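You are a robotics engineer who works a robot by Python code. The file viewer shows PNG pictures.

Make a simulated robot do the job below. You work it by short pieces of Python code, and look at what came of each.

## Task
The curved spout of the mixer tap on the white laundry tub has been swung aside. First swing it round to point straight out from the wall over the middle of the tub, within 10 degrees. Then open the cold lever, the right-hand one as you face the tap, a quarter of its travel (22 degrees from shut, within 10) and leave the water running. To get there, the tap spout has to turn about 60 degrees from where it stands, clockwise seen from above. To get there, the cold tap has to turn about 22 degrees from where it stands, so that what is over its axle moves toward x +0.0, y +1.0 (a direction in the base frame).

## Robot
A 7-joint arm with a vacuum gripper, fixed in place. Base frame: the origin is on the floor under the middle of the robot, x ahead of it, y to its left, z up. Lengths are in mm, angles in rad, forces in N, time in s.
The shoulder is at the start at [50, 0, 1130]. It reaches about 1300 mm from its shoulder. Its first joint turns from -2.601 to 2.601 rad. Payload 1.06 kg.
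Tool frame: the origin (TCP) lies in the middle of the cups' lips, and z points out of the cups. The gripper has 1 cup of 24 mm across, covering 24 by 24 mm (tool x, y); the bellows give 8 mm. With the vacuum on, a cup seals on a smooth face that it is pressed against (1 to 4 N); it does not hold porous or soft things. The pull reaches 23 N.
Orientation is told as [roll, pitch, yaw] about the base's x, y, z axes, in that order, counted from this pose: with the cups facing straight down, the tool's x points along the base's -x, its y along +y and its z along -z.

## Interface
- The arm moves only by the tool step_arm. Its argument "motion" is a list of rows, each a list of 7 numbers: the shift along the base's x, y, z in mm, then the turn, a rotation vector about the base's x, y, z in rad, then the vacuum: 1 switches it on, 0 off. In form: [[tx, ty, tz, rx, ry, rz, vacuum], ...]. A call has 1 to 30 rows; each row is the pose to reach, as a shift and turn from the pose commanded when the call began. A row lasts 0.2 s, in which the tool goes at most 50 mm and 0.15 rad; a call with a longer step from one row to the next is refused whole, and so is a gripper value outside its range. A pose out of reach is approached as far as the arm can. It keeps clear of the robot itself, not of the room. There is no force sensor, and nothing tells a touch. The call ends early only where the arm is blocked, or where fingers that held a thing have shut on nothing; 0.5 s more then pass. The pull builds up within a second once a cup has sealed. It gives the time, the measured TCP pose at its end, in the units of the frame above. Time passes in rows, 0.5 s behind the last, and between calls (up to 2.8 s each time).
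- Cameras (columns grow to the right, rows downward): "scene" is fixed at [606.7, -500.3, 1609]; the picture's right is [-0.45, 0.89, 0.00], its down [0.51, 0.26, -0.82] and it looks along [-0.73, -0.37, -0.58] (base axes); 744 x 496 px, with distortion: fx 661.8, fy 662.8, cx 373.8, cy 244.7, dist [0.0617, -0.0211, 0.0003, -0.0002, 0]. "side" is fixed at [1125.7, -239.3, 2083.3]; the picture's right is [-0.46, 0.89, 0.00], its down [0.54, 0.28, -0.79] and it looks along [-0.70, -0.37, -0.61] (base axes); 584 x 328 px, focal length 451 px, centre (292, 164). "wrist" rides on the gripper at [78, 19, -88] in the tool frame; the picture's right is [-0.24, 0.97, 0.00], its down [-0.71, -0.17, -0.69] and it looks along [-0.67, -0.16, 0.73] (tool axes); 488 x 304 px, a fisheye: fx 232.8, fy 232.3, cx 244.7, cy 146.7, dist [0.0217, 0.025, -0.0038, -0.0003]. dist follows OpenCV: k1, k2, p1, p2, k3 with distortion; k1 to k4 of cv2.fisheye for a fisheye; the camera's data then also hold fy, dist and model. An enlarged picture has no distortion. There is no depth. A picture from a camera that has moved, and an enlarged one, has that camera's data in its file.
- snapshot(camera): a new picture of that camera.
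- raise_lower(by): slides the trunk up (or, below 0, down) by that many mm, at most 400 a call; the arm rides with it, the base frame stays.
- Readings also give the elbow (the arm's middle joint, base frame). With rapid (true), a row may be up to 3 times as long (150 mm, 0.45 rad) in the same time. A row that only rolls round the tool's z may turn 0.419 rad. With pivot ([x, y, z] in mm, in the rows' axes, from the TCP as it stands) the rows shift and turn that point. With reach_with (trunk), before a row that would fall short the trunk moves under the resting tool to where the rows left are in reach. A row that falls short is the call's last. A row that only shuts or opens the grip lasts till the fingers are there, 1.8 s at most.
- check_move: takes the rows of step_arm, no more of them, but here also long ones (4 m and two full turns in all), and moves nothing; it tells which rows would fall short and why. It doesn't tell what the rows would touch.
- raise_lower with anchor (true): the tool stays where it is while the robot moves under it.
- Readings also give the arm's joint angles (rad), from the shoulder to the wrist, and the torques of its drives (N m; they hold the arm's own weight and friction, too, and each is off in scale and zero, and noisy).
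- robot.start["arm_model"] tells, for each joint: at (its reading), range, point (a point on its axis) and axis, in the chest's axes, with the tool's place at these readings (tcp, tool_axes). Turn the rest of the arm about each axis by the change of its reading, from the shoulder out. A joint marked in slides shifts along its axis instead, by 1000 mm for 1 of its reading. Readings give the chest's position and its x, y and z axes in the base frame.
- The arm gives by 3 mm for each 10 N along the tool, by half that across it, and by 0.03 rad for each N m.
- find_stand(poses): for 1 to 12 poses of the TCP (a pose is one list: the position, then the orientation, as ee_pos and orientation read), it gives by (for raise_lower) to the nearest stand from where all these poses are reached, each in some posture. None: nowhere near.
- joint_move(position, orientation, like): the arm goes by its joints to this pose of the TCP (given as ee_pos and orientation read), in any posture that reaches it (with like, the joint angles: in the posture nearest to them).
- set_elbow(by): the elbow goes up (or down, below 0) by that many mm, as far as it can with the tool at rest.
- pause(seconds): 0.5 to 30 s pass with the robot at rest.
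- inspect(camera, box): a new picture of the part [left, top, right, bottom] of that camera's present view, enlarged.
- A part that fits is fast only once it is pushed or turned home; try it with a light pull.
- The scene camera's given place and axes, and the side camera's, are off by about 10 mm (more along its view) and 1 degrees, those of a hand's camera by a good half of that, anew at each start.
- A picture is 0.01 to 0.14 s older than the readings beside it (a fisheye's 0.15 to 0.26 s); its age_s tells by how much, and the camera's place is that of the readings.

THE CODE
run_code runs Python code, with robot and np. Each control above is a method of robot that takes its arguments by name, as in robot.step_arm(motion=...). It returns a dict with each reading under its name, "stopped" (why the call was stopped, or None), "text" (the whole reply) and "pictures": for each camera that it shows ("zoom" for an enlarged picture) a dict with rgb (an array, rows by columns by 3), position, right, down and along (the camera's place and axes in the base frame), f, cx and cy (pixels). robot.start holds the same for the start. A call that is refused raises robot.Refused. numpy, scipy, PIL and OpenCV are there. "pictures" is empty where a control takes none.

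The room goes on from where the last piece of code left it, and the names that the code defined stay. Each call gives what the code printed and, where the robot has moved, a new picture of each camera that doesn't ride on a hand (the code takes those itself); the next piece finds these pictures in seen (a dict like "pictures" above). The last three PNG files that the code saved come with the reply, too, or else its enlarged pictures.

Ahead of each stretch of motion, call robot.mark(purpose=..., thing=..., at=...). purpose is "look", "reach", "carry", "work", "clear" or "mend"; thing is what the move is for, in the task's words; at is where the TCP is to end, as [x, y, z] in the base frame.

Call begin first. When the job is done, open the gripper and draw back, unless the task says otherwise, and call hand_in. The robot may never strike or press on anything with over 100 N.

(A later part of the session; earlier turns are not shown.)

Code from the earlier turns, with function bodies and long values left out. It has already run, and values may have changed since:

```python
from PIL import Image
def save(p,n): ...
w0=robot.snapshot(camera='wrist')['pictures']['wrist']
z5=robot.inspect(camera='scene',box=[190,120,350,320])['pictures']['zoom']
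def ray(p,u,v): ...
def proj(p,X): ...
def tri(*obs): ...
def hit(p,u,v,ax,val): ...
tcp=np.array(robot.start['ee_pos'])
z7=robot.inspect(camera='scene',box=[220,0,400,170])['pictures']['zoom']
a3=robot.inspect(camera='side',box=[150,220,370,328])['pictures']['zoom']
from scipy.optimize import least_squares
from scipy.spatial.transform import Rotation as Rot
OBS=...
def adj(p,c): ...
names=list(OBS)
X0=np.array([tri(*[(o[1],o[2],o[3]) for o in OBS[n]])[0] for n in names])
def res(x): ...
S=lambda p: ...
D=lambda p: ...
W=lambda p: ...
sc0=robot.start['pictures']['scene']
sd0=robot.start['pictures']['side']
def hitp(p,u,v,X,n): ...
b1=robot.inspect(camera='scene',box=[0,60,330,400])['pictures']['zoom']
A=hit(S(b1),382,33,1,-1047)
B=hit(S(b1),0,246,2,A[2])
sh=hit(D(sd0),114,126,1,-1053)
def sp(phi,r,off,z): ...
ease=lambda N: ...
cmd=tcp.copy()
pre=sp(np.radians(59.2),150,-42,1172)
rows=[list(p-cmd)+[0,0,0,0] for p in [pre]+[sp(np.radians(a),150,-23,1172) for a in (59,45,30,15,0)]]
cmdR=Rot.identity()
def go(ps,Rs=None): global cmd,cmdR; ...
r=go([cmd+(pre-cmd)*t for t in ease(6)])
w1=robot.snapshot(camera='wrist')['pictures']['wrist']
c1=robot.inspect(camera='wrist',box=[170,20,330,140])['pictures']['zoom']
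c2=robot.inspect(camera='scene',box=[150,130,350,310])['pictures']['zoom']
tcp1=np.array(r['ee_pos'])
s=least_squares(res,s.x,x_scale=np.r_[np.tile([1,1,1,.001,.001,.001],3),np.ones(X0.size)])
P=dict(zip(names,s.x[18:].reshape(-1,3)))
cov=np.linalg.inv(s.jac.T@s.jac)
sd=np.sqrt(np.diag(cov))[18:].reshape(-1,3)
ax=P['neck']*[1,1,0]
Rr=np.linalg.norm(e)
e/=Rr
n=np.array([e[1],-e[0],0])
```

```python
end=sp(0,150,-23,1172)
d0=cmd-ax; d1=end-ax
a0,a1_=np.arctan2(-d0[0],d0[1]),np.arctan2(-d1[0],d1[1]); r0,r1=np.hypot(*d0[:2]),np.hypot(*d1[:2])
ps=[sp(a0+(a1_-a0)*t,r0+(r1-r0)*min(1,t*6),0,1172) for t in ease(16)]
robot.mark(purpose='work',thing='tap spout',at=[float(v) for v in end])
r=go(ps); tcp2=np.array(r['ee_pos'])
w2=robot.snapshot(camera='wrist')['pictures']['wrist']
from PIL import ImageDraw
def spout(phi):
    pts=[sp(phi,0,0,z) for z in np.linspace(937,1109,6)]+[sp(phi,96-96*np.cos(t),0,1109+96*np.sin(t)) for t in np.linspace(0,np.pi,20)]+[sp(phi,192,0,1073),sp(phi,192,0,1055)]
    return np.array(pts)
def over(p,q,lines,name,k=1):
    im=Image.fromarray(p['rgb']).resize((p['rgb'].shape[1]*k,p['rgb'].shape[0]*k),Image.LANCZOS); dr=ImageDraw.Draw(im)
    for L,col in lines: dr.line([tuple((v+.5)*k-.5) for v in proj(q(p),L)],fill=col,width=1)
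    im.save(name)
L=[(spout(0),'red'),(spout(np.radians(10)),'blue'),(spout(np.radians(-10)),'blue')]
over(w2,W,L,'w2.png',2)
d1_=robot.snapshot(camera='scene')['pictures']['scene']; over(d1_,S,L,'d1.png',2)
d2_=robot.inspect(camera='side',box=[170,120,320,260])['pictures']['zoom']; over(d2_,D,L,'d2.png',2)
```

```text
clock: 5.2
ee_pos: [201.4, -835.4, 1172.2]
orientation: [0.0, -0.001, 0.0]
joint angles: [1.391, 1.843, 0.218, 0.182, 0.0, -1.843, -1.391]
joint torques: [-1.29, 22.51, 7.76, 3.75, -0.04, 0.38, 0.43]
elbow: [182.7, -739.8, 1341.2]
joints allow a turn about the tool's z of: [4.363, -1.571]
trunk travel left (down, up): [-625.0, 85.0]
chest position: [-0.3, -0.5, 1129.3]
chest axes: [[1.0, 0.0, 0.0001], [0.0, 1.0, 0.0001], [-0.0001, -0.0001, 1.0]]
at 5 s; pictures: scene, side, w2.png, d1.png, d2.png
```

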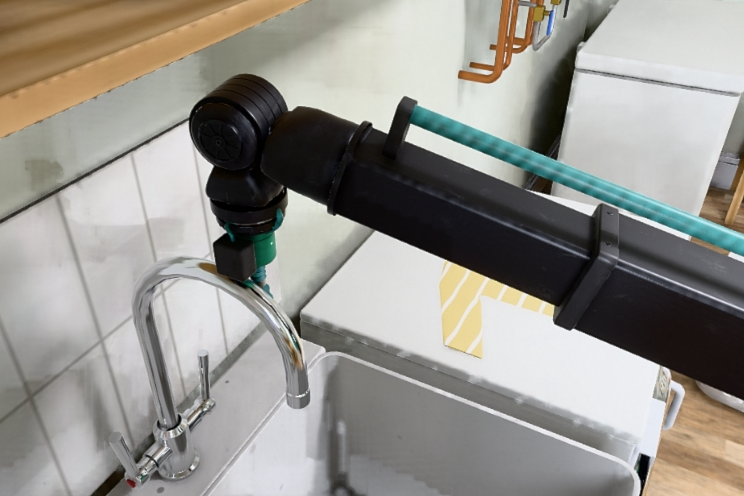

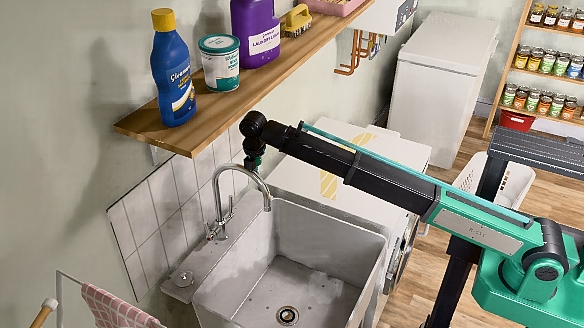

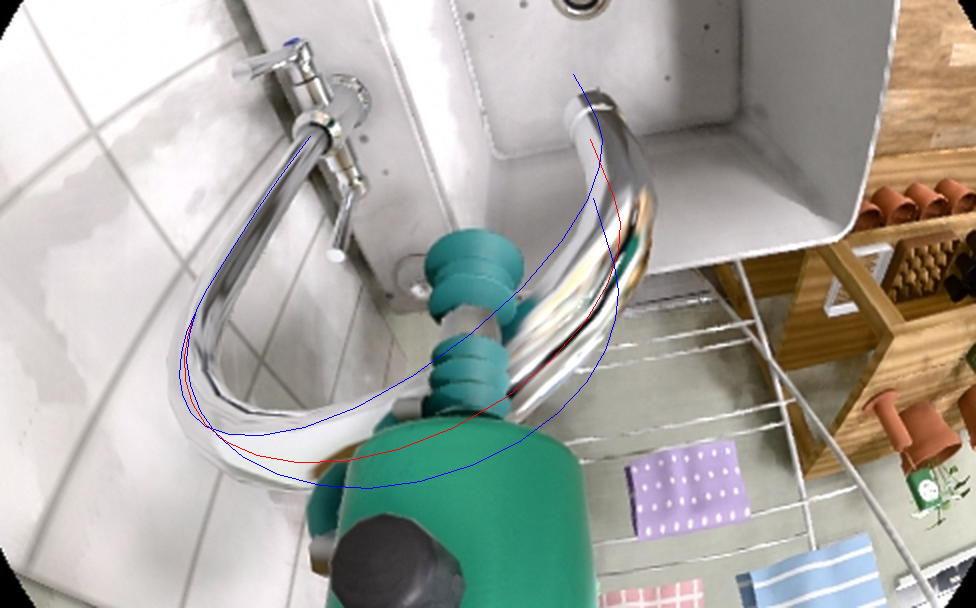

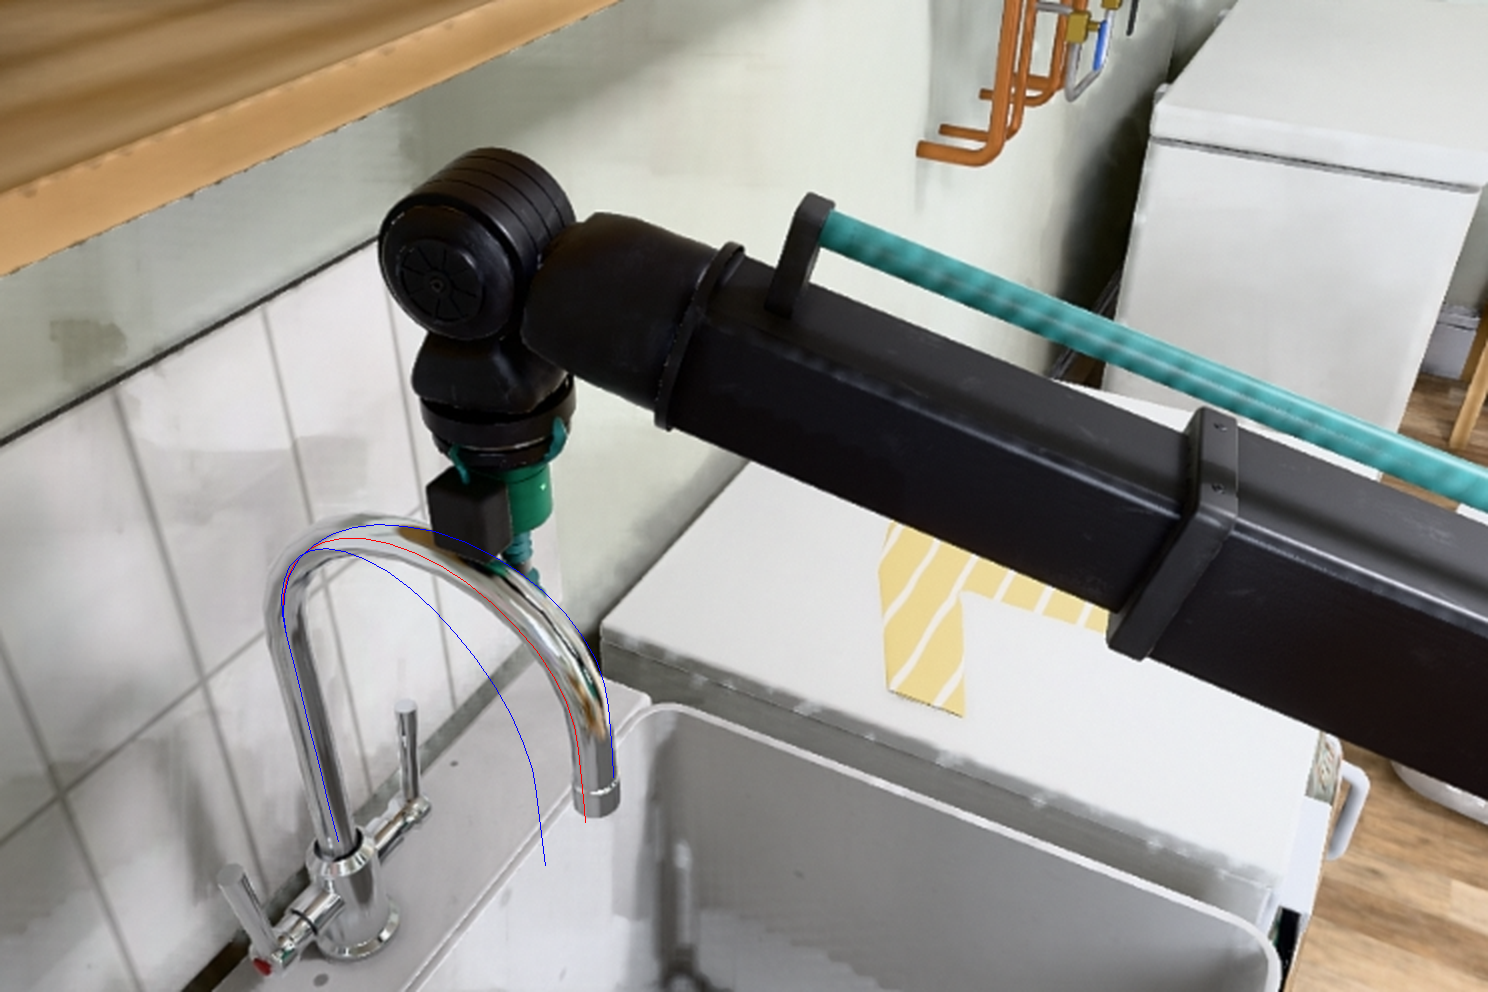

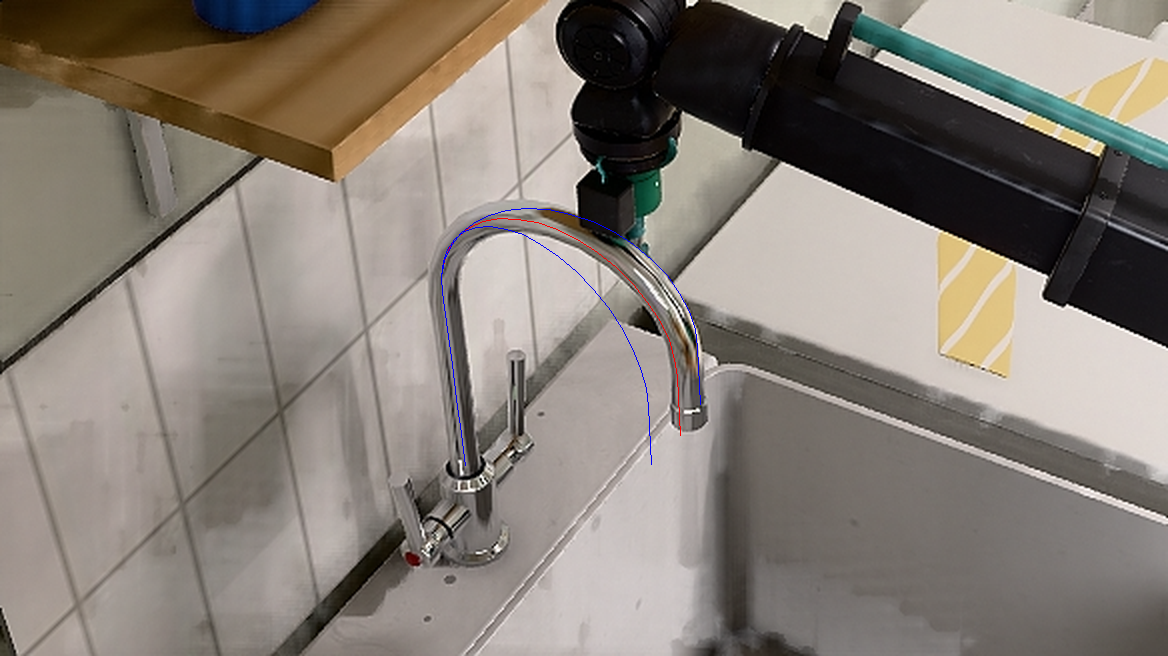

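```python
e1=robot.inspect(camera='wrist',box=[95,10,215,140])['pictures']['zoom']; Image.fromarray(e1['rgb']).resize((976,976),Image.LANCZOS).save('e1.png')
e2=robot.inspect(camera='wrist',box=[250,10,350,110])['pictures']['zoom']; save(e2,'e2.png')
e3=robot.inspect(camera='scene',box=[240,350,360,430])['pictures']['zoom']; save(e3,'e3.png')
print(e1['rgb'].shape,proj(W(e1),[P[k] for k in('cold','hot','neck','spot2')])*2)
```

```text
(488, 488, 3) [[270.9053329  251.21288234]
 [662.32261944 892.72403851]
 [572.7017998  525.32781827]
 [741.91339278 538.5361357 ]]
at 5 s; pictures: e1.png, e2.png, e3.png
```

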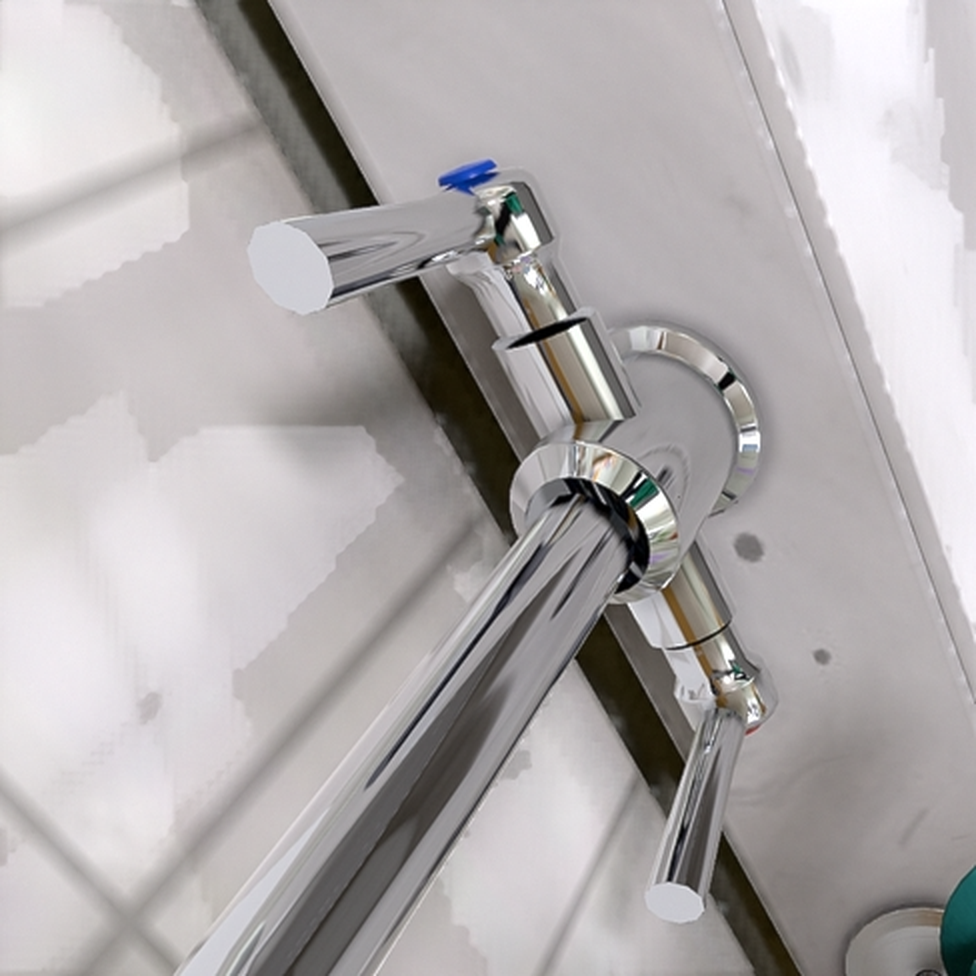

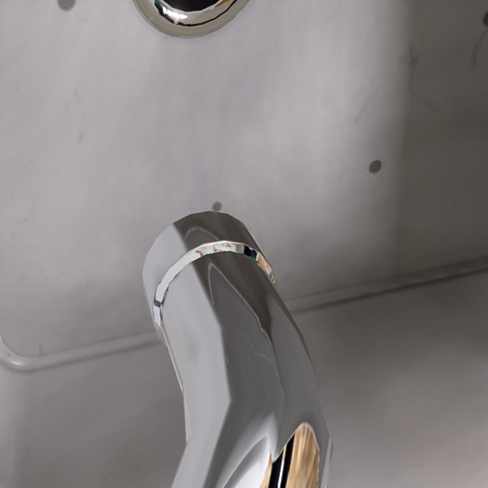

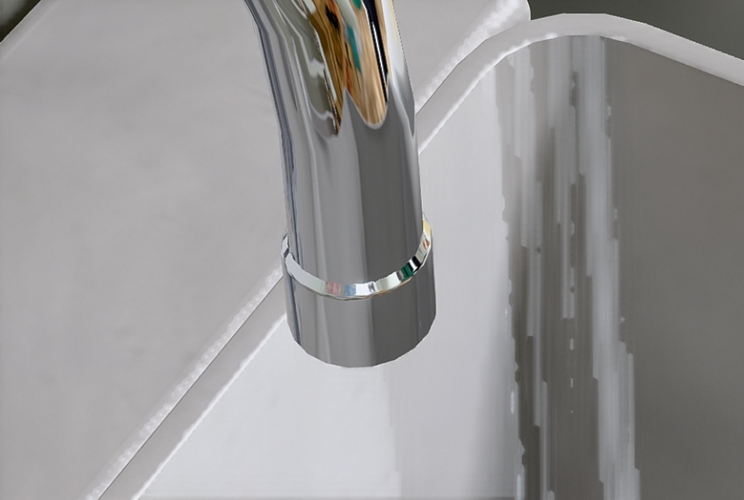

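```python
h=lambda u,v:((u-.5)/2,(v-.5)/2)
OBS['cold'].append(('w',e1,*h(290,268))); OBS['hot'].append(('w',e1,*h(675,902))); OBS['neck'].append(('w',e1,*h(587,536))); OBS['spot2'].append(('w',e1,*h(749,547)))
OBS['blue']=[('w',c1,196,245),('w',e1,*h(467,173))]
OBS['ring2']=[('s',e3,357,243),('w',e2,217,306),('d',d2_,344,203)]
x0=np.r_[s.x,[150,-984,908],[212,-795,1073]]
names=list(OBS)
def res2(x):
    P=dict(zip(names,x[18:].reshape(-1,3)))
    return np.r_[res(x),P['blue'][2]-P['red'][2],(P['blue'][0]+P['red'][0])/2-P['neck'][0],P['ring'][2]-P['ring2'][2],np.hypot(*(P['ring']-P['neck'])[:2])-np.hypot(*(P['ring2']-P['neck'])[:2])]
s=least_squares(res2,x0,x_scale=np.r_[np.tile([1,1,1,.001,.001,.001],3),np.ones(x0.size-18)])
C={'s':s.x[0:6],'d':s.x[6:12],'w':s.x[12:18]};P=dict(zip(names,s.x[18:].reshape(-1,3)))
cov=np.linalg.inv(s.jac.T@s.jac);sd=np.sqrt(np.diag(cov))[18:].reshape(-1,3)
print(s.cost,s.x[:18].reshape(3,6).round(3))
for n_,e_ in zip(names,sd): print(n_,P[n_].round(1),e_.round(1))
for k in('ring','ring2'):
    d=P[k]-P['neck']; print(k,np.degrees(np.arctan2(-d[0],d[1])),np.hypot(*d[:2]))
print('tile',tri((W(w1),(503-1)/3,(389-1)/3),(S(sc0),163,291),(W(w2),*h(95,130))),tri((W(e1),*h(127,920)),(S(sc0),102,340)))
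```

```text
15.711657992990228 [[ 1.2684e+01 -1.8290e+00 -2.6000e+00  6.0000e-03  7.0000e-03 -4.0000e-03]
 [ 7.6390e+00  4.6800e+00  2.0420e+00  9.0000e-03 -5.0000e-03 -3.0000e-03]
 [-4.5000e-02 -4.4660e+00 -4.7580e+00 -5.0000e-03  5.0000e-03 -9.0000e-03]]
ring [  57.6 -889.7 1069.4] [3.5 2.7 2.9]
spot [   77.2 -1021.5   846.3] [3.7 3.4 3.8]
spot2 [ 267.  -982.8  846.3] [3.6 3.6 4. ]
c1 [  -57.2 -1032.5   844.1] [3.8 3.5 3.7]
c2 [ -57.  -925.6  843.8] [3.8 3.3 3.7]
wc [ -125.  -1016.    832.5] [3.9 3.5 4.2]
b1 [  33.4 -646.   533. ] [4.6 4.4 6.3]
b2 [ 154.9 -649.9  532.2] [4.6 4.5 6.2]
b3 [ 230.6 -799.3  532. ] [4.6 4.6 6.2]
b4 [ 229.5 -880.5  529.8] [4.4 4.5 6.2]
drain [ 223.6 -711.5  528. ] [4.5 4.5 6.1]
plug [ 445.  -988.3  869.1] [4.  3.7 4.4]
cold [ 148.5 -987.3  984.5] [3.5 3.  3.3]
hot [ 301.3 -988.   984.8] [3.5 3.2 3.4]
red [ 299.2 -988.4  897.7] [3.7 3.6 4. ]
neck [ 224.9 -987.8  931.3] [3.5 3.3 3.8]
tcp [ -44.2 -939.7 1202.9] [1. 1. 1.]
blue [ 150.2 -987.8  897.6] [3.7 3.2 3.9]
ring2 [ 211.3 -793.9 1070. ] [3.5 2.7 3. ]
ring 59.613604063230596 193.86536234548672
ring2 3.9988234543932166 194.31413666763495
tile (array([  130.7, -1055.5,  1050. ]), [np.float64(0.6), np.float64(0.6), np.float64(1.0)]) (array([  235.5, -1055.4,  1051.2]), [np.float64(0.3), np.float64(0.3)])
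at 5 s; pictures: none, as the robot has not moved
```

```python
f1=robot.inspect(camera='wrist',box=[180,100,300,220])['pictures']['zoom']
def circ(c,rad,R=np.eye(3)):
    t=np.linspace(0,2*np.pi,41); return c+(R@np.stack([rad*np.cos(t),rad*np.sin(t),0*t])).T
L=[(circ(tcp2,12),'red'),(circ(tcp2+[0,0,24],6.5),'yellow'),(circ(tcp2+[0,0,55],20),'blue')]
over(f1,W,L,'f1.png',2)
over(w2,W,L,'f2.png',2)
f3=robot.inspect(camera='scene',box=[190,200,330,320])['pictures']['zoom']; over(f3,S,L,'f3.png',2)
```

```text
at 5 s; pictures: f1.png, f2.png, f3.png
```

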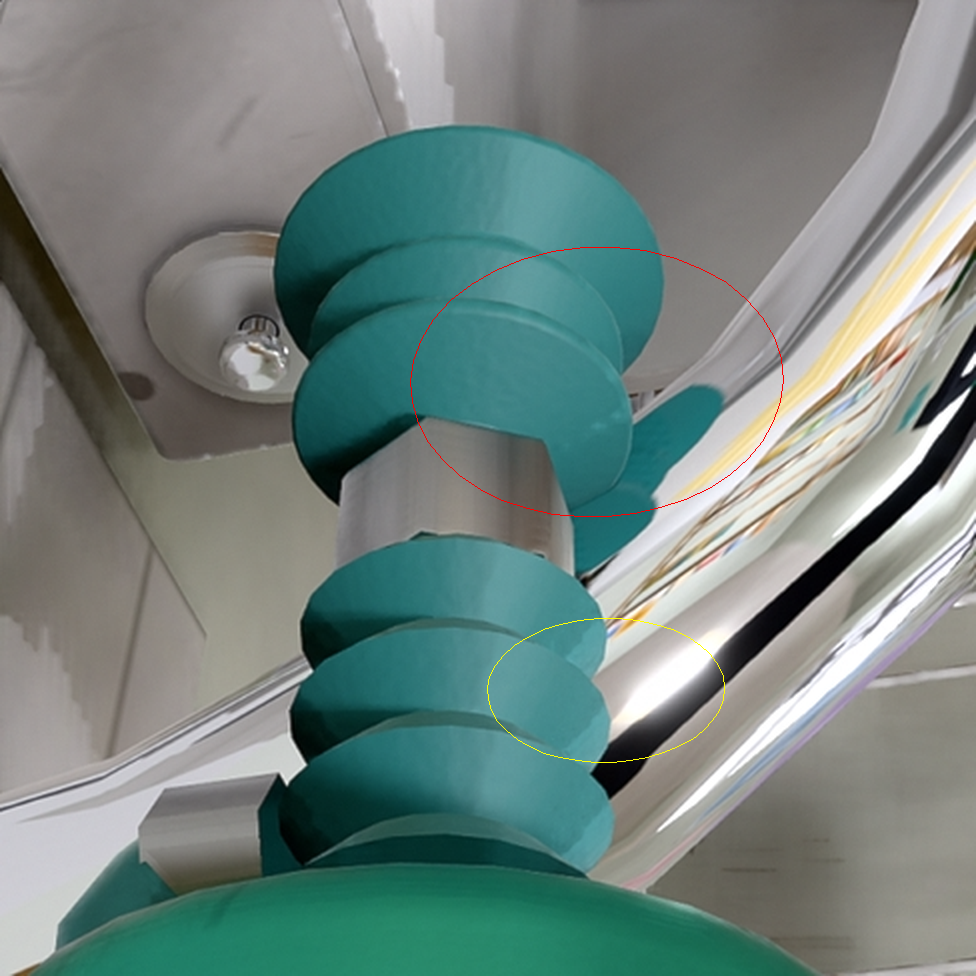

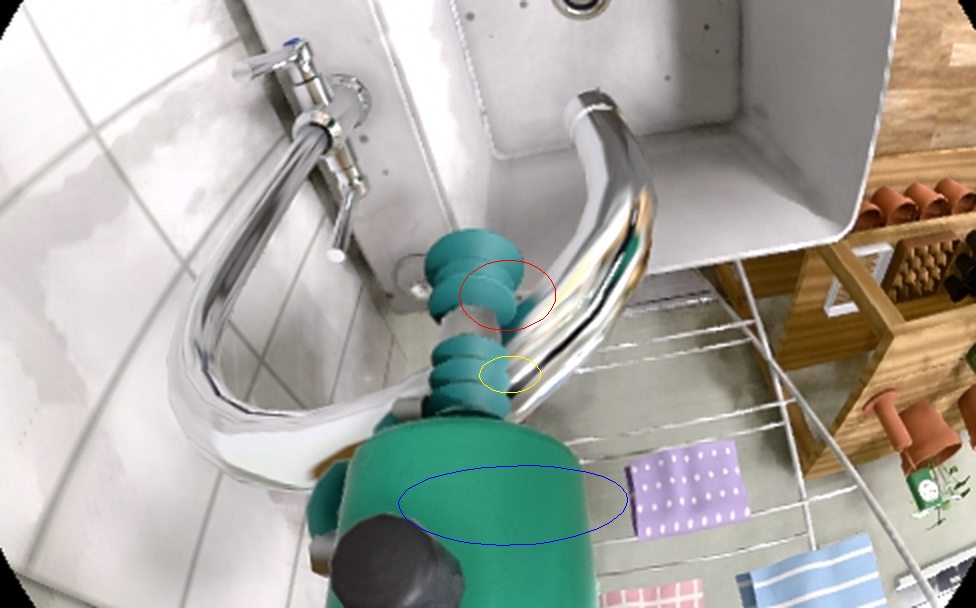

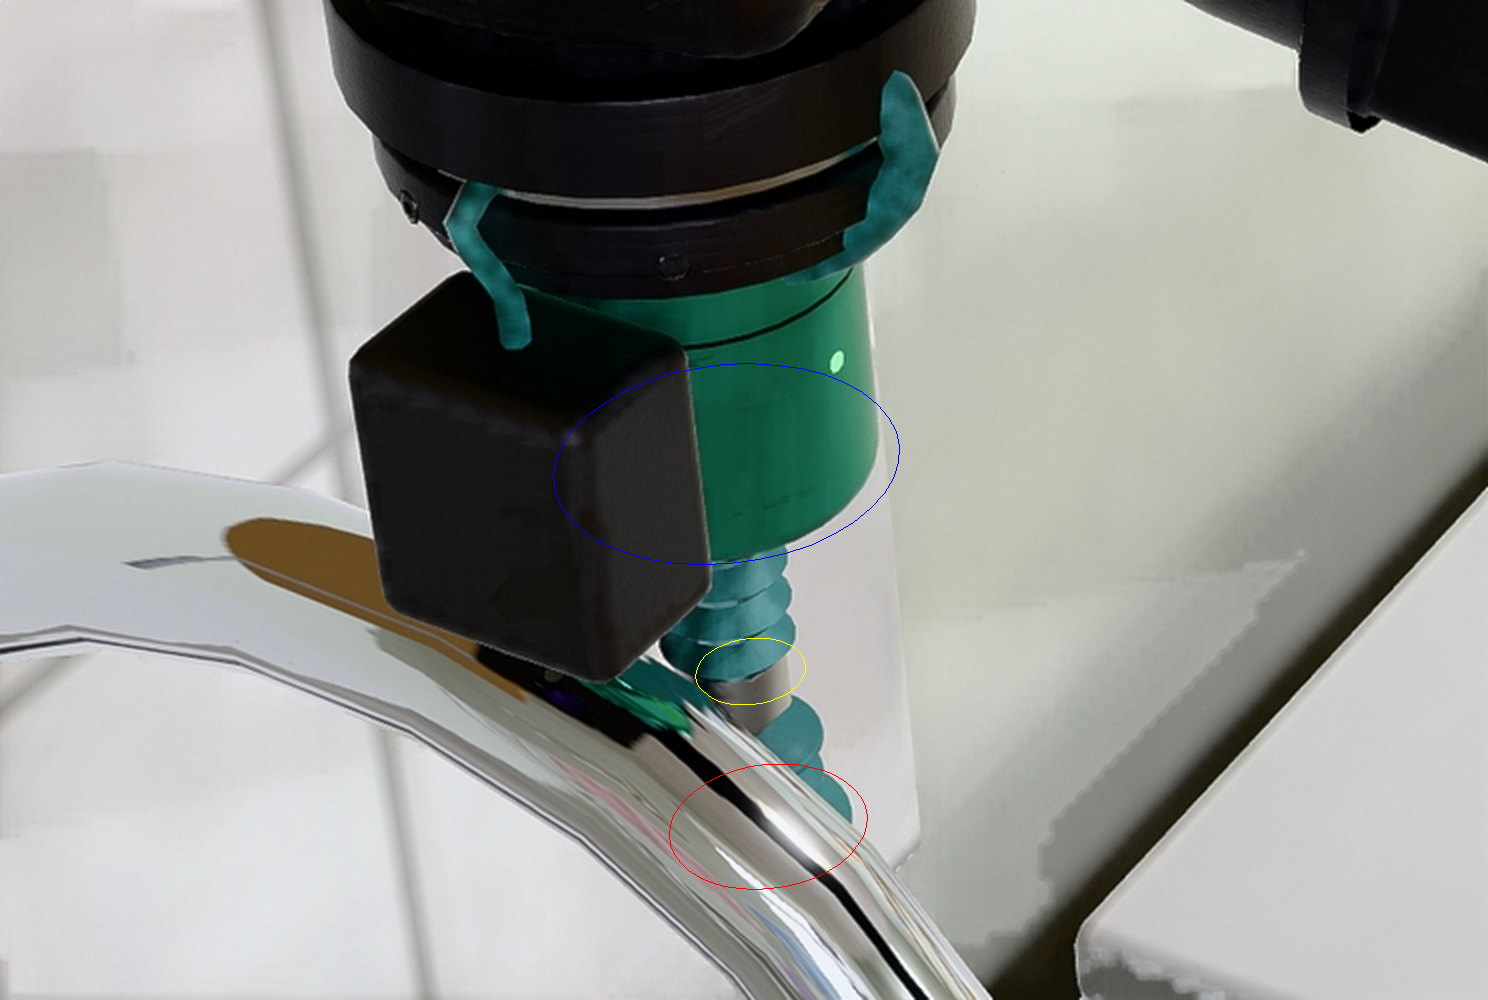

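```python
print(w0['position']-tcp,w1['position']-tcp1,w2['position']-tcp2)
lip=[h(*q) for q in [(274,275),(290,214),(340,162),(400,135),(475,125),(550,141),(610,177),(650,228),(663,285),(650,340),(290,330)]]
views={'0':tcp,'1':tcp1,'2':tcp2}
cmds={'0':np.array([-44.2,-938.5,1203.4]),'1':pre,'2':end}
def vk(p):
    return min(views,key=lambda k:np.linalg.norm(views[k]+[-78,19,88]-p['position']))
NP=len(names)*3
def unpack(x):
    return {'s':x[0:6],'d':x[6:12],'w':x[12:18]},dict(zip(names,x[18:18+NP].reshape(-1,3))),dict(zip('012',x[18+NP:27+NP].reshape(3,3))),dict(zip('012',x[27+NP:36+NP].reshape(3,3))),x[-1]
def wv(p,C,T,Q):
    k=vk(p); q=dict(p); q['position']=T[k]+[-78,19,88]; return adj(q,C['w']+np.r_[0,0,0,Q[k]])
def res3(x):
    C,P,T,Q,hz=unpack(x); r=[]
    for k,s_ in (('s',1),('d',1),('w',.55)):
        r+=list(C[k][:3]/(10*s_))+list(C[k][3:]/(0.015*s_))
    for n in names:
        for k,p,u,v in OBS[n]:
            q=wv(p,C,T,Q) if k=='w' else adj(p,C[k])
            r+=list((proj(q,P[n])[0]-[u,v])/(p['f']*({'s':0.001,'d':0.001,'w':0.002}[k])*(2 if n in('c1','c2','wc','ring','ring2','neck','drain','plug') else 1)))
    r+=list((P['tcp']-T['0'])/.3)
    for k,w in zip('012',(w0,w1,w2)):
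        r+=list((T[k]-views[k])/1.2)+list((T[k]+[-78,19,88]-w['position'])/1.2)+list(Q[k]/0.002)
    q=wv(f1,C,T,Q)
    for uv in lip:
        o,d=ray(q,*uv); X=o+d*(T['2'][2]-o[2])/d[2]; r.append((np.linalg.norm(X-T['2'])-12)/.25)
    for k,p,uv in (('0',z7,(345.5,401)),('1',c2,(364,190.5))):
        r+=list((proj(adj(p,C['s']),T[k]+[0,0,hz])[0]-uv)/2.5)
    r+=[(P['spot'][2]-P['spot2'][2]),(P['c1'][2]-P['c2'][2])/1.5,(P['c1'][2]-P['spot'][2]+1)/2,(P['hot'][2]-P['cold'][2]),(P['hot'][1]-P['cold'][1])/4,(P['red'][1]-P['neck'][1])/3,(P['neck'][0]-(P['hot'][0]+P['cold'][0])/2)/2]
    r+=[P['blue'][2]-P['red'][2],(P['blue'][0]+P['red'][0])/2-P['neck'][0],P['ring'][2]-P['ring2'][2],np.hypot(*(P['ring']-P['neck'])[:2])-np.hypot(*(P['ring2']-P['neck'])[:2])]
    return np.array(r)
x0=np.r_[s.x,tcp,tcp1,tcp2,np.zeros(9),23]
s3=least_squares(res3,x0,x_scale=np.r_[np.tile([1,1,1,.001,.001,.001],3),np.ones(NP+9),np.ones(9)*.001,1])
C,P,T,Q,hz=unpack(s3.x)
cov=np.linalg.inv(s3.jac.T@s3.jac);sd=np.sqrt(np.diag(cov))[18:18+NP].reshape(-1,3)
np.set_printoptions(suppress=True)
print(s3.cost,s3.x[:18].reshape(3,6).round(3),T,Q,hz)
for n_,e_ in zip(names,sd): print(n_,P[n_].round(1),e_.round(1))
for k in('ring','ring2'):
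    d=P[k]-P['neck']; print(k,np.degrees(np.arctan2(-d[0],d[1])),np.hypot(*d[:2]))
print('tile',tri((wv(w1,C,T,Q),(503-1)/3,(389-1)/3),(S(sc0),163,291),(wv(w2,C,T,Q),*h(95,130))))
```

```text
[-78.2  22.   87.1] [-79.2  18.7  87.4] [-78.5  20.3  88.7]
15.848086605045442 [[12.096  3.07   0.123  0.008  0.003  0.   ]
 [ 4.37   8.887  1.911  0.011 -0.006 -0.   ]
 [ 8.726  2.335 -2.59  -0.002  0.003 -0.004]] {'0': array([ -43.64139329, -938.14121064, 1202.17734835]), '1': array([  73.62265067, -942.03351825, 1170.72911331]), '2': array([ 200.0501902 , -835.2113641 , 1172.67889051])} {'0': array([ 0.00014511, -0.00016599,  0.00020101]), '1': array([ 0.00029977, -0.00091343,  0.00049151]), '2': array([-0.00056569,  0.00125426, -0.0009412 ])} 21.454026792803113
ring [  66.6 -882.6 1074.8] [1.2 1.  1.6]
spot [   87.1 -1012.2   853.8] [1.9 2.2 2.7]
spot2 [ 274.1 -973.9  853.6] [2.  2.4 2.8]
c1 [  -47.  -1024.    851.4] [2.3 2.5 3. ]
c2 [ -47.3 -918.4  851. ] [2.2 2.2 3.1]
wc [ -114.2 -1008.6   838.8] [2.5 2.7 4.3]
b1 [  41.8 -640.   542.1] [3.6 3.6 5.7]
b2 [ 162.4 -643.3  541.7] [3.6 3.7 5.6]
b3 [ 238.2 -791.3  541.5] [3.5 3.8 5.6]
b4 [ 238.1 -871.1  540.3] [3.4 3.8 5.6]
drain [ 231.2 -703.6  538.6] [3.9 4.1 6.5]
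plug [ 451.4 -977.8  876.5] [3.5 3.2 3.9]
cold [ 157.  -978.2  990.8] [1.3 1.5 1.7]
hot [ 307.7 -978.9  990.9] [1.7 1.8 1.8]
red [ 306.4 -978.8  905.9] [2.2 2.5 2.8]
neck [ 232.3 -978.9  937.6] [1.7 2.1 2.8]
tcp [ -43.6 -938.1 1202.1] [0.8 0.8 0.8]
blue [ 158.6 -978.1  905.9] [1.7 1.9 2.7]
ring2 [ 217.7 -787.7 1075.2] [1.4 1.2 1.6]
ring 59.83056773077061 191.73950609788258
ring2 4.386876377591006 191.7937185279028
tile (array([  139.6, -1045.3,  1055.7]), [np.float64(0.5), np.float64(0.9), np.float64(1.2)])
at 5 s; pictures: none, as the robot has not moved
```

```python
ax=P['neck']*[1,1,0]
R0=np.diag([-1.,1,-1])
def W(p):
    # wrist correction carried in the tool frame
    A0=np.stack([w2[k] for k in('right','down','along')],1); A=np.stack([p[k] for k in('right','down','along')],1); R=A@np.linalg.inv(A0)
    return adj(p,np.r_[R@C['w'][:3],R@C['w'][3:]])
RL=Rot.from_euler('yx',[-np.radians(38),-np.radians(14)]); u=RL.apply([0,0,1]); print('u',u)
hub=np.array([166,-978.3,905.9]); lv=P['cold']-hub; Ll=np.linalg.norm(lv); lv/=Ll
def lever(th): return Rot.from_rotvec([-th,0,0]).apply(lv)
def ltcp(th,gap=0):
    l=lever(th); n=np.cross(u,l); n/=np.linalg.norm(n); n*=np.sign(n[1])
    return hub+68*l-n*(6.5+10.5+gap)-8*u
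preL=ltcp(0,9); print(preL,ltcp(0),ltcp(np.radians(22)))
end2=end+[11,0.5,0]
B=[end2,end2+[-110,0,5],preL+[-105,-2,75],preL]
bez=lambda B,t:(1-t)**3*B[0]+3*t*(1-t)**2*B[1]+3*t*t*(1-t)*B[2]+t**3*B[3]
ts=ease(15); pathL=[bez(B,t) for t in ts]; RsL=[Rot.from_rotvec(RL.as_rotvec()*min(1,t/0.9)) for t in ts]
pts=[]
for z,rad in [(0,12),(8,10.5),(15,10),(22,7),(35,9),(50,9),(55,20),(70,20),(90,20),(100,33),(120,36),(140,40),(165,45),(193,55),(225,40)]:
    pts+=list(circ(np.array([0,0,z]),rad))
pts+=[[x,y,z] for x in(20,32,44) for y in(-15,0,15) for z in(52,75,93)]+[[-78,19,88]]
pts=np.array(pts,float)
def dense(L): return np.concatenate([np.linspace(a,b,12) for a,b in zip(L[:-1],L[1:])])
from scipy.spatial.distance import cdist
def clear(p,R,th=0):
    X=p+R.apply(pts)
    return dict(spout=round(cdist(X,dense(spout(0))).min()-11.5),lever=round(cdist(X,np.linspace(hub,hub+Ll*lever(th),40)).min()-6.5),wall=round(X[:,1].min()+1045))
for p,R in zip(pathL,RsL): print(p.round(0),clear(p,R))
for a in (0,11,22): print(a,clear(ltcp(np.radians(a)),RL,np.radians(a)))
rows=[list(p-cmd)+list(R.as_rotvec())+[0] for p,R in zip([end2]+pathL+[ltcp(np.radians(22))],[cmdR]+RsL+[RL])]
print(robot.check_move(motion=[[float(v) for v in r_] for r_ in rows])['text'],np.linalg.norm(np.diff(pathL,axis=0),axis=1).round())
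```

```text
u [-0.61566148  0.19063706  0.76460347]
[  155.10509178 -1004.20285561   966.53230057] [ 158.10637459 -995.72342135  966.83478393] [ 167.24061099 -969.66202064  969.03730584]
[ 210. -836. 1172.] {'spout': 2, 'lever': 223, 'wall': 155}
[ 199. -836. 1172.] {'spout': 12, 'lever': 220, 'wall': 156}
[ 183. -840. 1170.] {'spout': 14, 'lever': 214, 'wall': 155}
[ 164. -848. 1164.] {'spout': 25, 'lever': 203, 'wall': 150}
[ 143. -862. 1153.] {'spout': 44, 'lever': 187, 'wall': 140}
[ 124. -882. 1135.] {'spout': 68, 'lever': 165, 'wall': 124}
[ 109. -907. 1112.] {'spout': 89, 'lever': 138, 'wall': 104}
[ 100. -934. 1086.] {'spout': 104, 'lever': 110, 'wall': 82}
[  99. -959. 1058.] {'spout': 108, 'lever': 82, 'wall': 61}
[ 104. -979. 1031.] {'spout': 106, 'lever': 56, 'wall': 44}
[ 116. -993. 1008.] {'spout': 96, 'lever': 34, 'wall': 33}
[  129. -1000.   989.] {'spout': 84, 'lever': 18, 'wall': 27}
[  142. -1004.   977.] {'spout': 72, 'lever': 12, 'wall': 24}
[  152. -1004.   969.] {'spout': 63, 'lever': 9, 'wall': 24}
[  155. -1004.   967.] {'spout': 60, 'lever': 8, 'wall': 24}
0 {'spout': 55, 'lever': -1, 'wall': 32}
11 {'spout': 49, 'lever': -1, 'wall': 44}
22 {'spout': 45, 'lever': -1, 'wall': 58}
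every row is in reach [10. 16. 22. 28. 33. 37. 39. 37. 34. 29. 24. 19. 12.  4.]
at 5 s; pictures: scene, side
```

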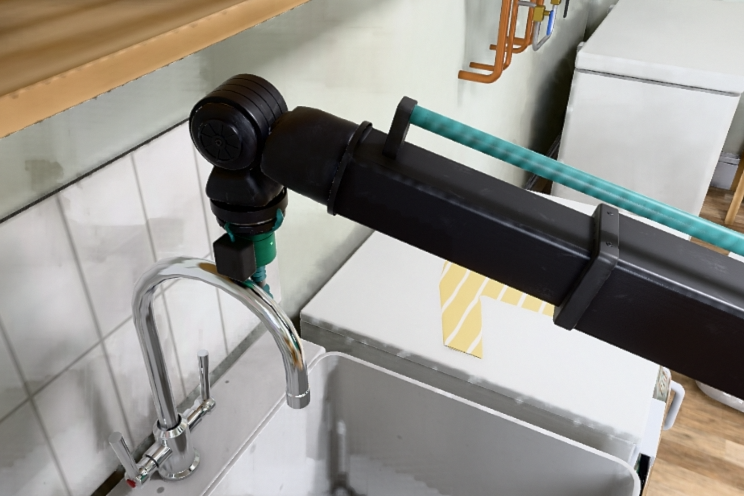

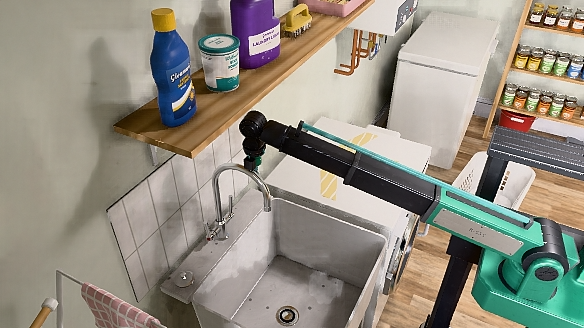

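```python
robot.mark(purpose='work',thing='tap spout',at=[float(v) for v in end2])
r=go([cmd+(end2-cmd)*t for t in (0.6,1)])
preL=ltcp(0,11); B=[end2,end2+[-110,0,5],preL+[-105,-2,75],preL]; pathL=[bez(B,t) for t in ts]
robot.mark(purpose='reach',thing='cold lever',at=[float(v) for v in preL])
r=go(pathL,RsL); tcp3=np.array(r['ee_pos'])
w3=robot.snapshot(camera='wrist')['pictures']['wrist']
LL=lambda a:np.array([hub,hub+Ll*lever(np.radians(a))])
L=[(spout(0),'red'),(LL(0),'red'),(LL(22),'green'),(circ(tcp3,12,RL.as_matrix()),'yellow')]
over(w3,W,L,'w3.png',3)
g1=robot.inspect(camera='scene',box=[90,240,350,495])['pictures']['zoom']; over(g1,S,L,'g1.png',2)
```

```text
clock: 6.0
ee_pos: [213.9, -833.9, 1172.1]
orientation: [0.0, -0.001, 0.0]
joint angles: [1.377, 1.843, 0.22, 0.183, 0.0, -1.841, -1.377]
joint torques: [-1.39, 23.04, 7.92, 4.06, 0.01, 0.42, 0.4]
elbow: [196.5, -741.7, 1337.0]
joints allow a turn about the tool's z of: [4.363, -1.571]
trunk travel left (down, up): [-625.0, 85.0]
chest position: [-0.3, -0.5, 1129.3]
chest axes: [[1.0, 0.0, 0.0001], [0.0, 1.0, 0.0001], [-0.0001, -0.0001, 1.0]]
clock: 9.4
ee_pos: [153.4, -1004.8, 965.7]
orientation: [-0.304, -0.64, 0.187]
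joint angles: [1.587, 1.555, 0.26, 0.227, 0.682, -1.377, -1.745]
joint torques: [-1.04, 26.93, -2.18, -3.55, 0.29, 0.47, 0.44]
elbow: [34.2, -866.7, 1114.3]
joints allow a turn about the tool's z of: [4.712, -1.222]
trunk travel left (down, up): [-625.0, 85.0]
chest position: [-0.3, -0.6, 1129.3]
chest axes: [[1.0, 0.0, 0.0], [0.0, 1.0, 0.0001], [0.0, -0.0001, 1.0]]
at 9 s; pictures: scene, side, w3.png, g1.png
```

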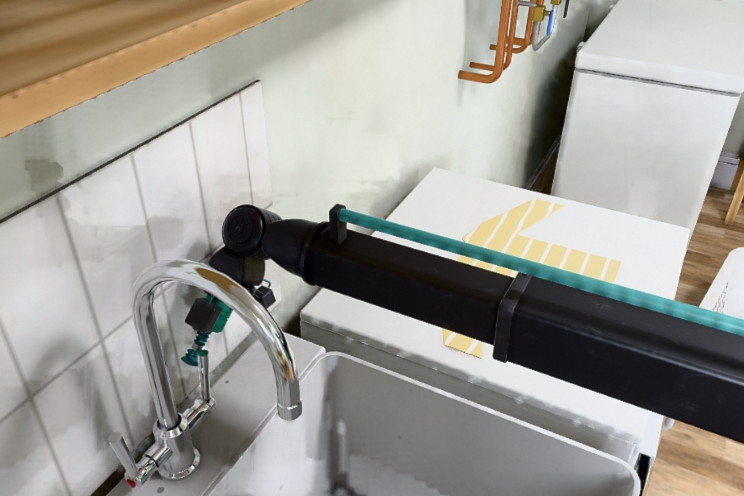

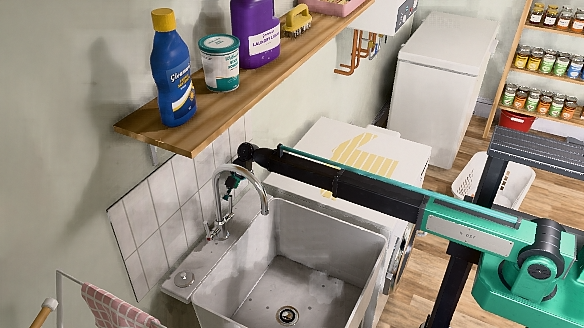

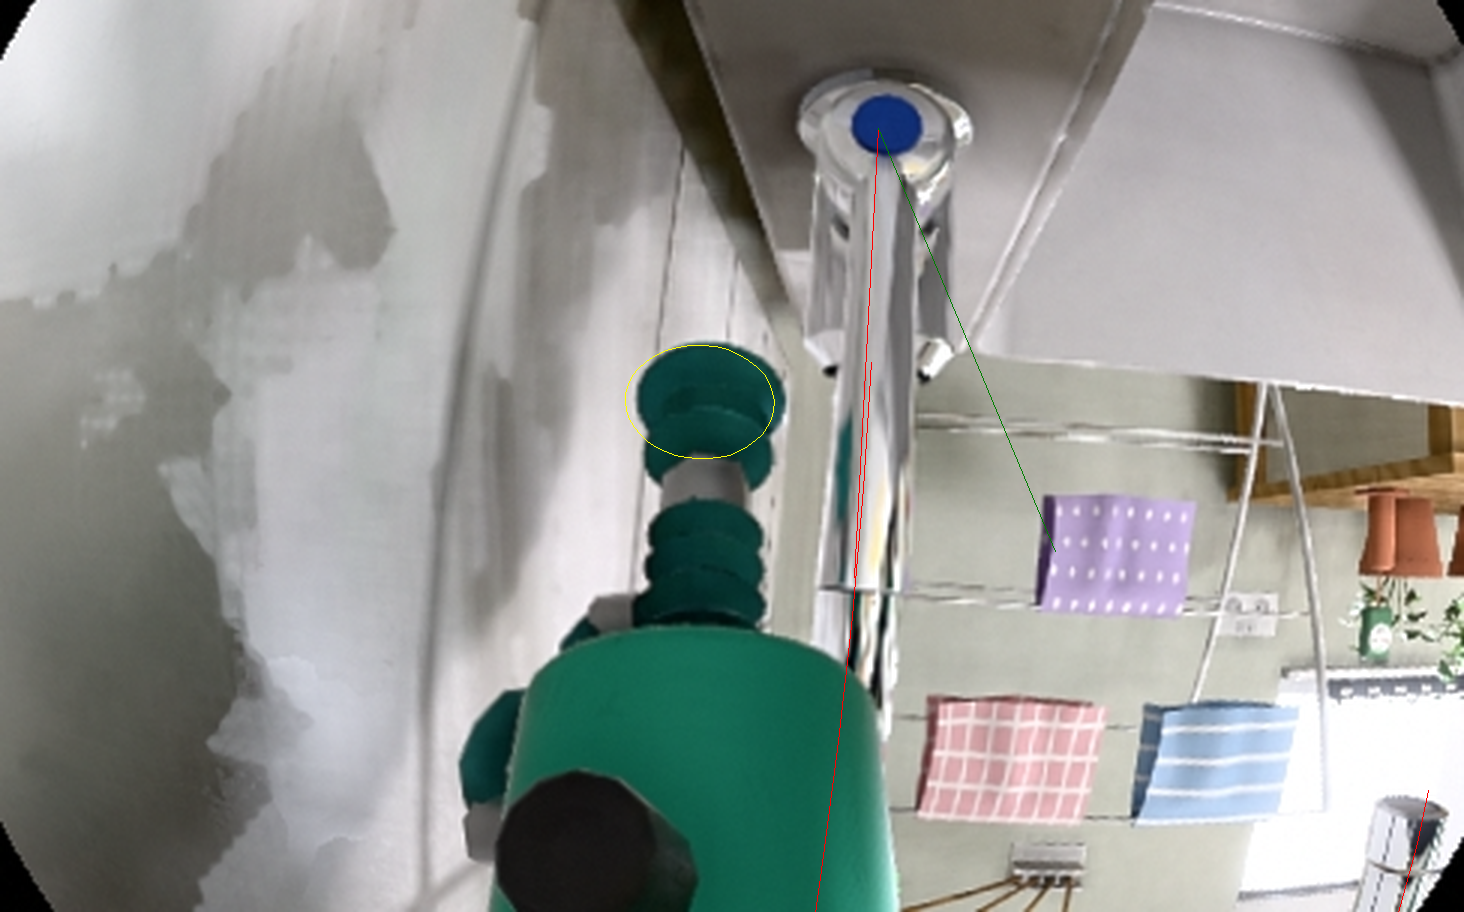

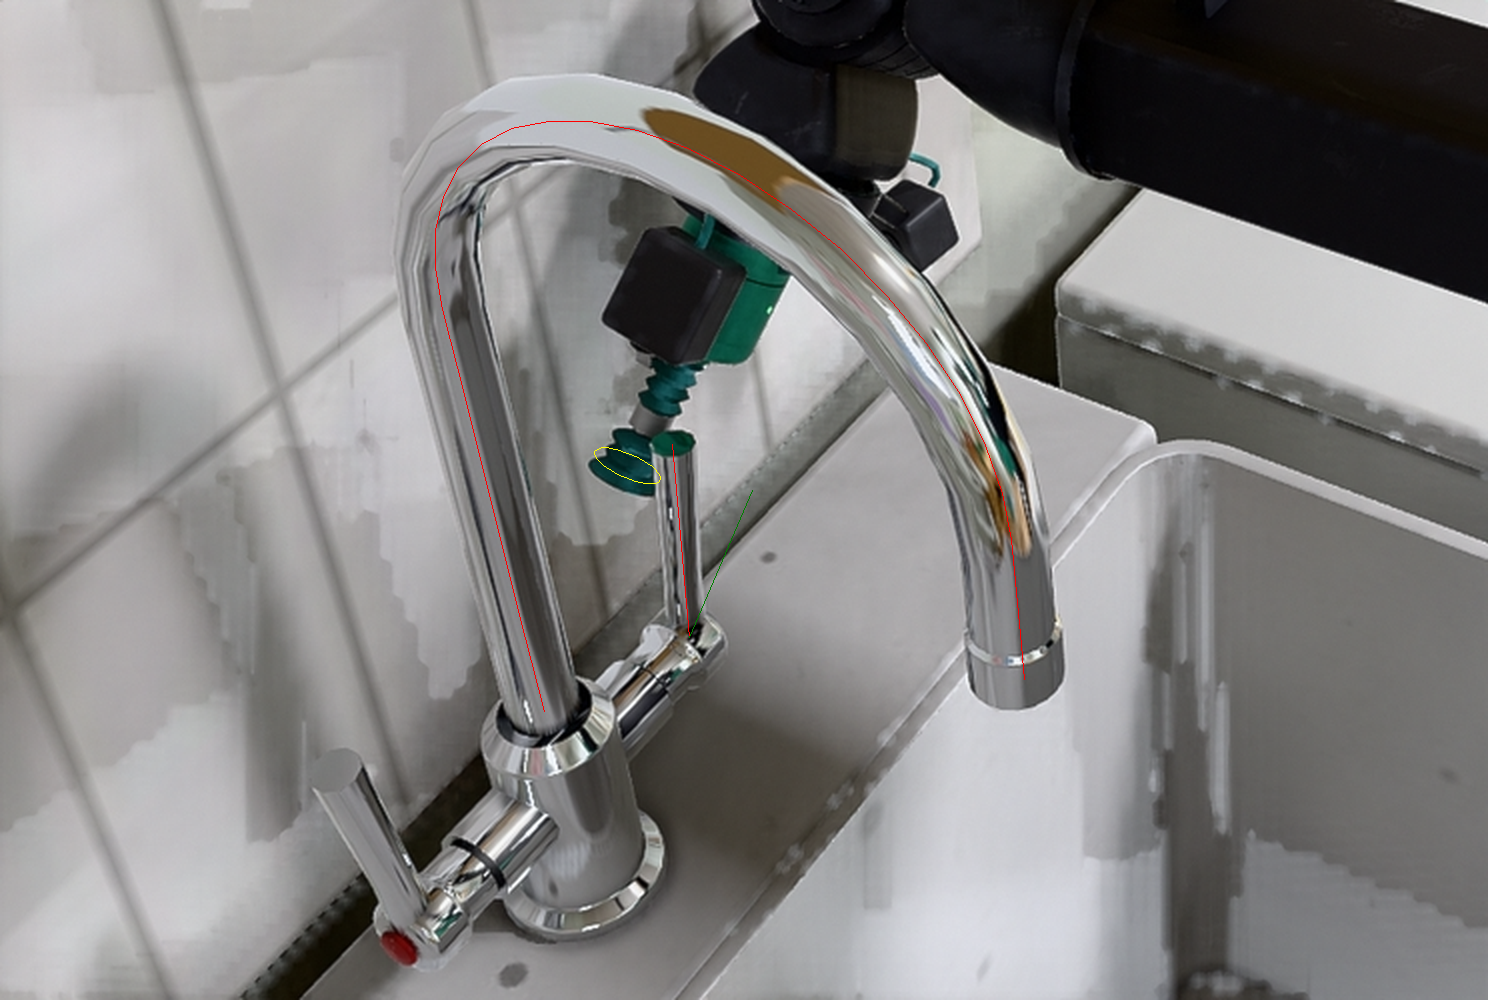

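```python
way=np.array([cmd]+[ltcp(np.radians(a)) for a in np.linspace(0,22,12)])
sl=np.r_[0,np.cumsum(np.linalg.norm(np.diff(way,axis=0),axis=1))]
ps=[np.array([np.interp(t*sl[-1],sl,way[:,i]) for i in range(3)]) for t in ease(8)]
robot.mark(purpose='work',thing='cold lever',at=[float(v) for v in ps[-1]])
r=go(ps); tcp4=np.array(r['ee_pos'])
w4=robot.snapshot(camera='wrist')['pictures']['wrist']
L=[(spout(0),'red'),(LL(0),'red'),(LL(22),'lime'),(LL(12),'blue'),(LL(32),'blue')]
over(w4,W,L,'w4.png',3)
g2=robot.inspect(camera='scene',box=[90,240,350,495])['pictures']['zoom']; over(g2,S,L,'g2.png',2)
```

```text
clock: 11.3
ee_pos: [167.2, -970.5, 970.2]
orientation: [-0.306, -0.64, 0.189]
joint angles: [1.573, 1.559, 0.243, 0.209, 0.681, -1.37, -1.733]
joint torques: [-2.1, 23.93, -5.95, -7.96, 0.34, -0.36, 0.43]
elbow: [52.4, -833.4, 1118.1]
joints allow a turn about the tool's z of: [4.712, -1.222]
trunk travel left (down, up): [-625.0, 85.0]
chest position: [-0.4, -0.9, 1129.3]
chest axes: [[1.0, 0.0002, 0.0002], [-0.0002, 1.0, 0.0004], [-0.0002, -0.0004, 1.0]]
at 13 s; pictures: scene, side, w4.png, g2.png
```

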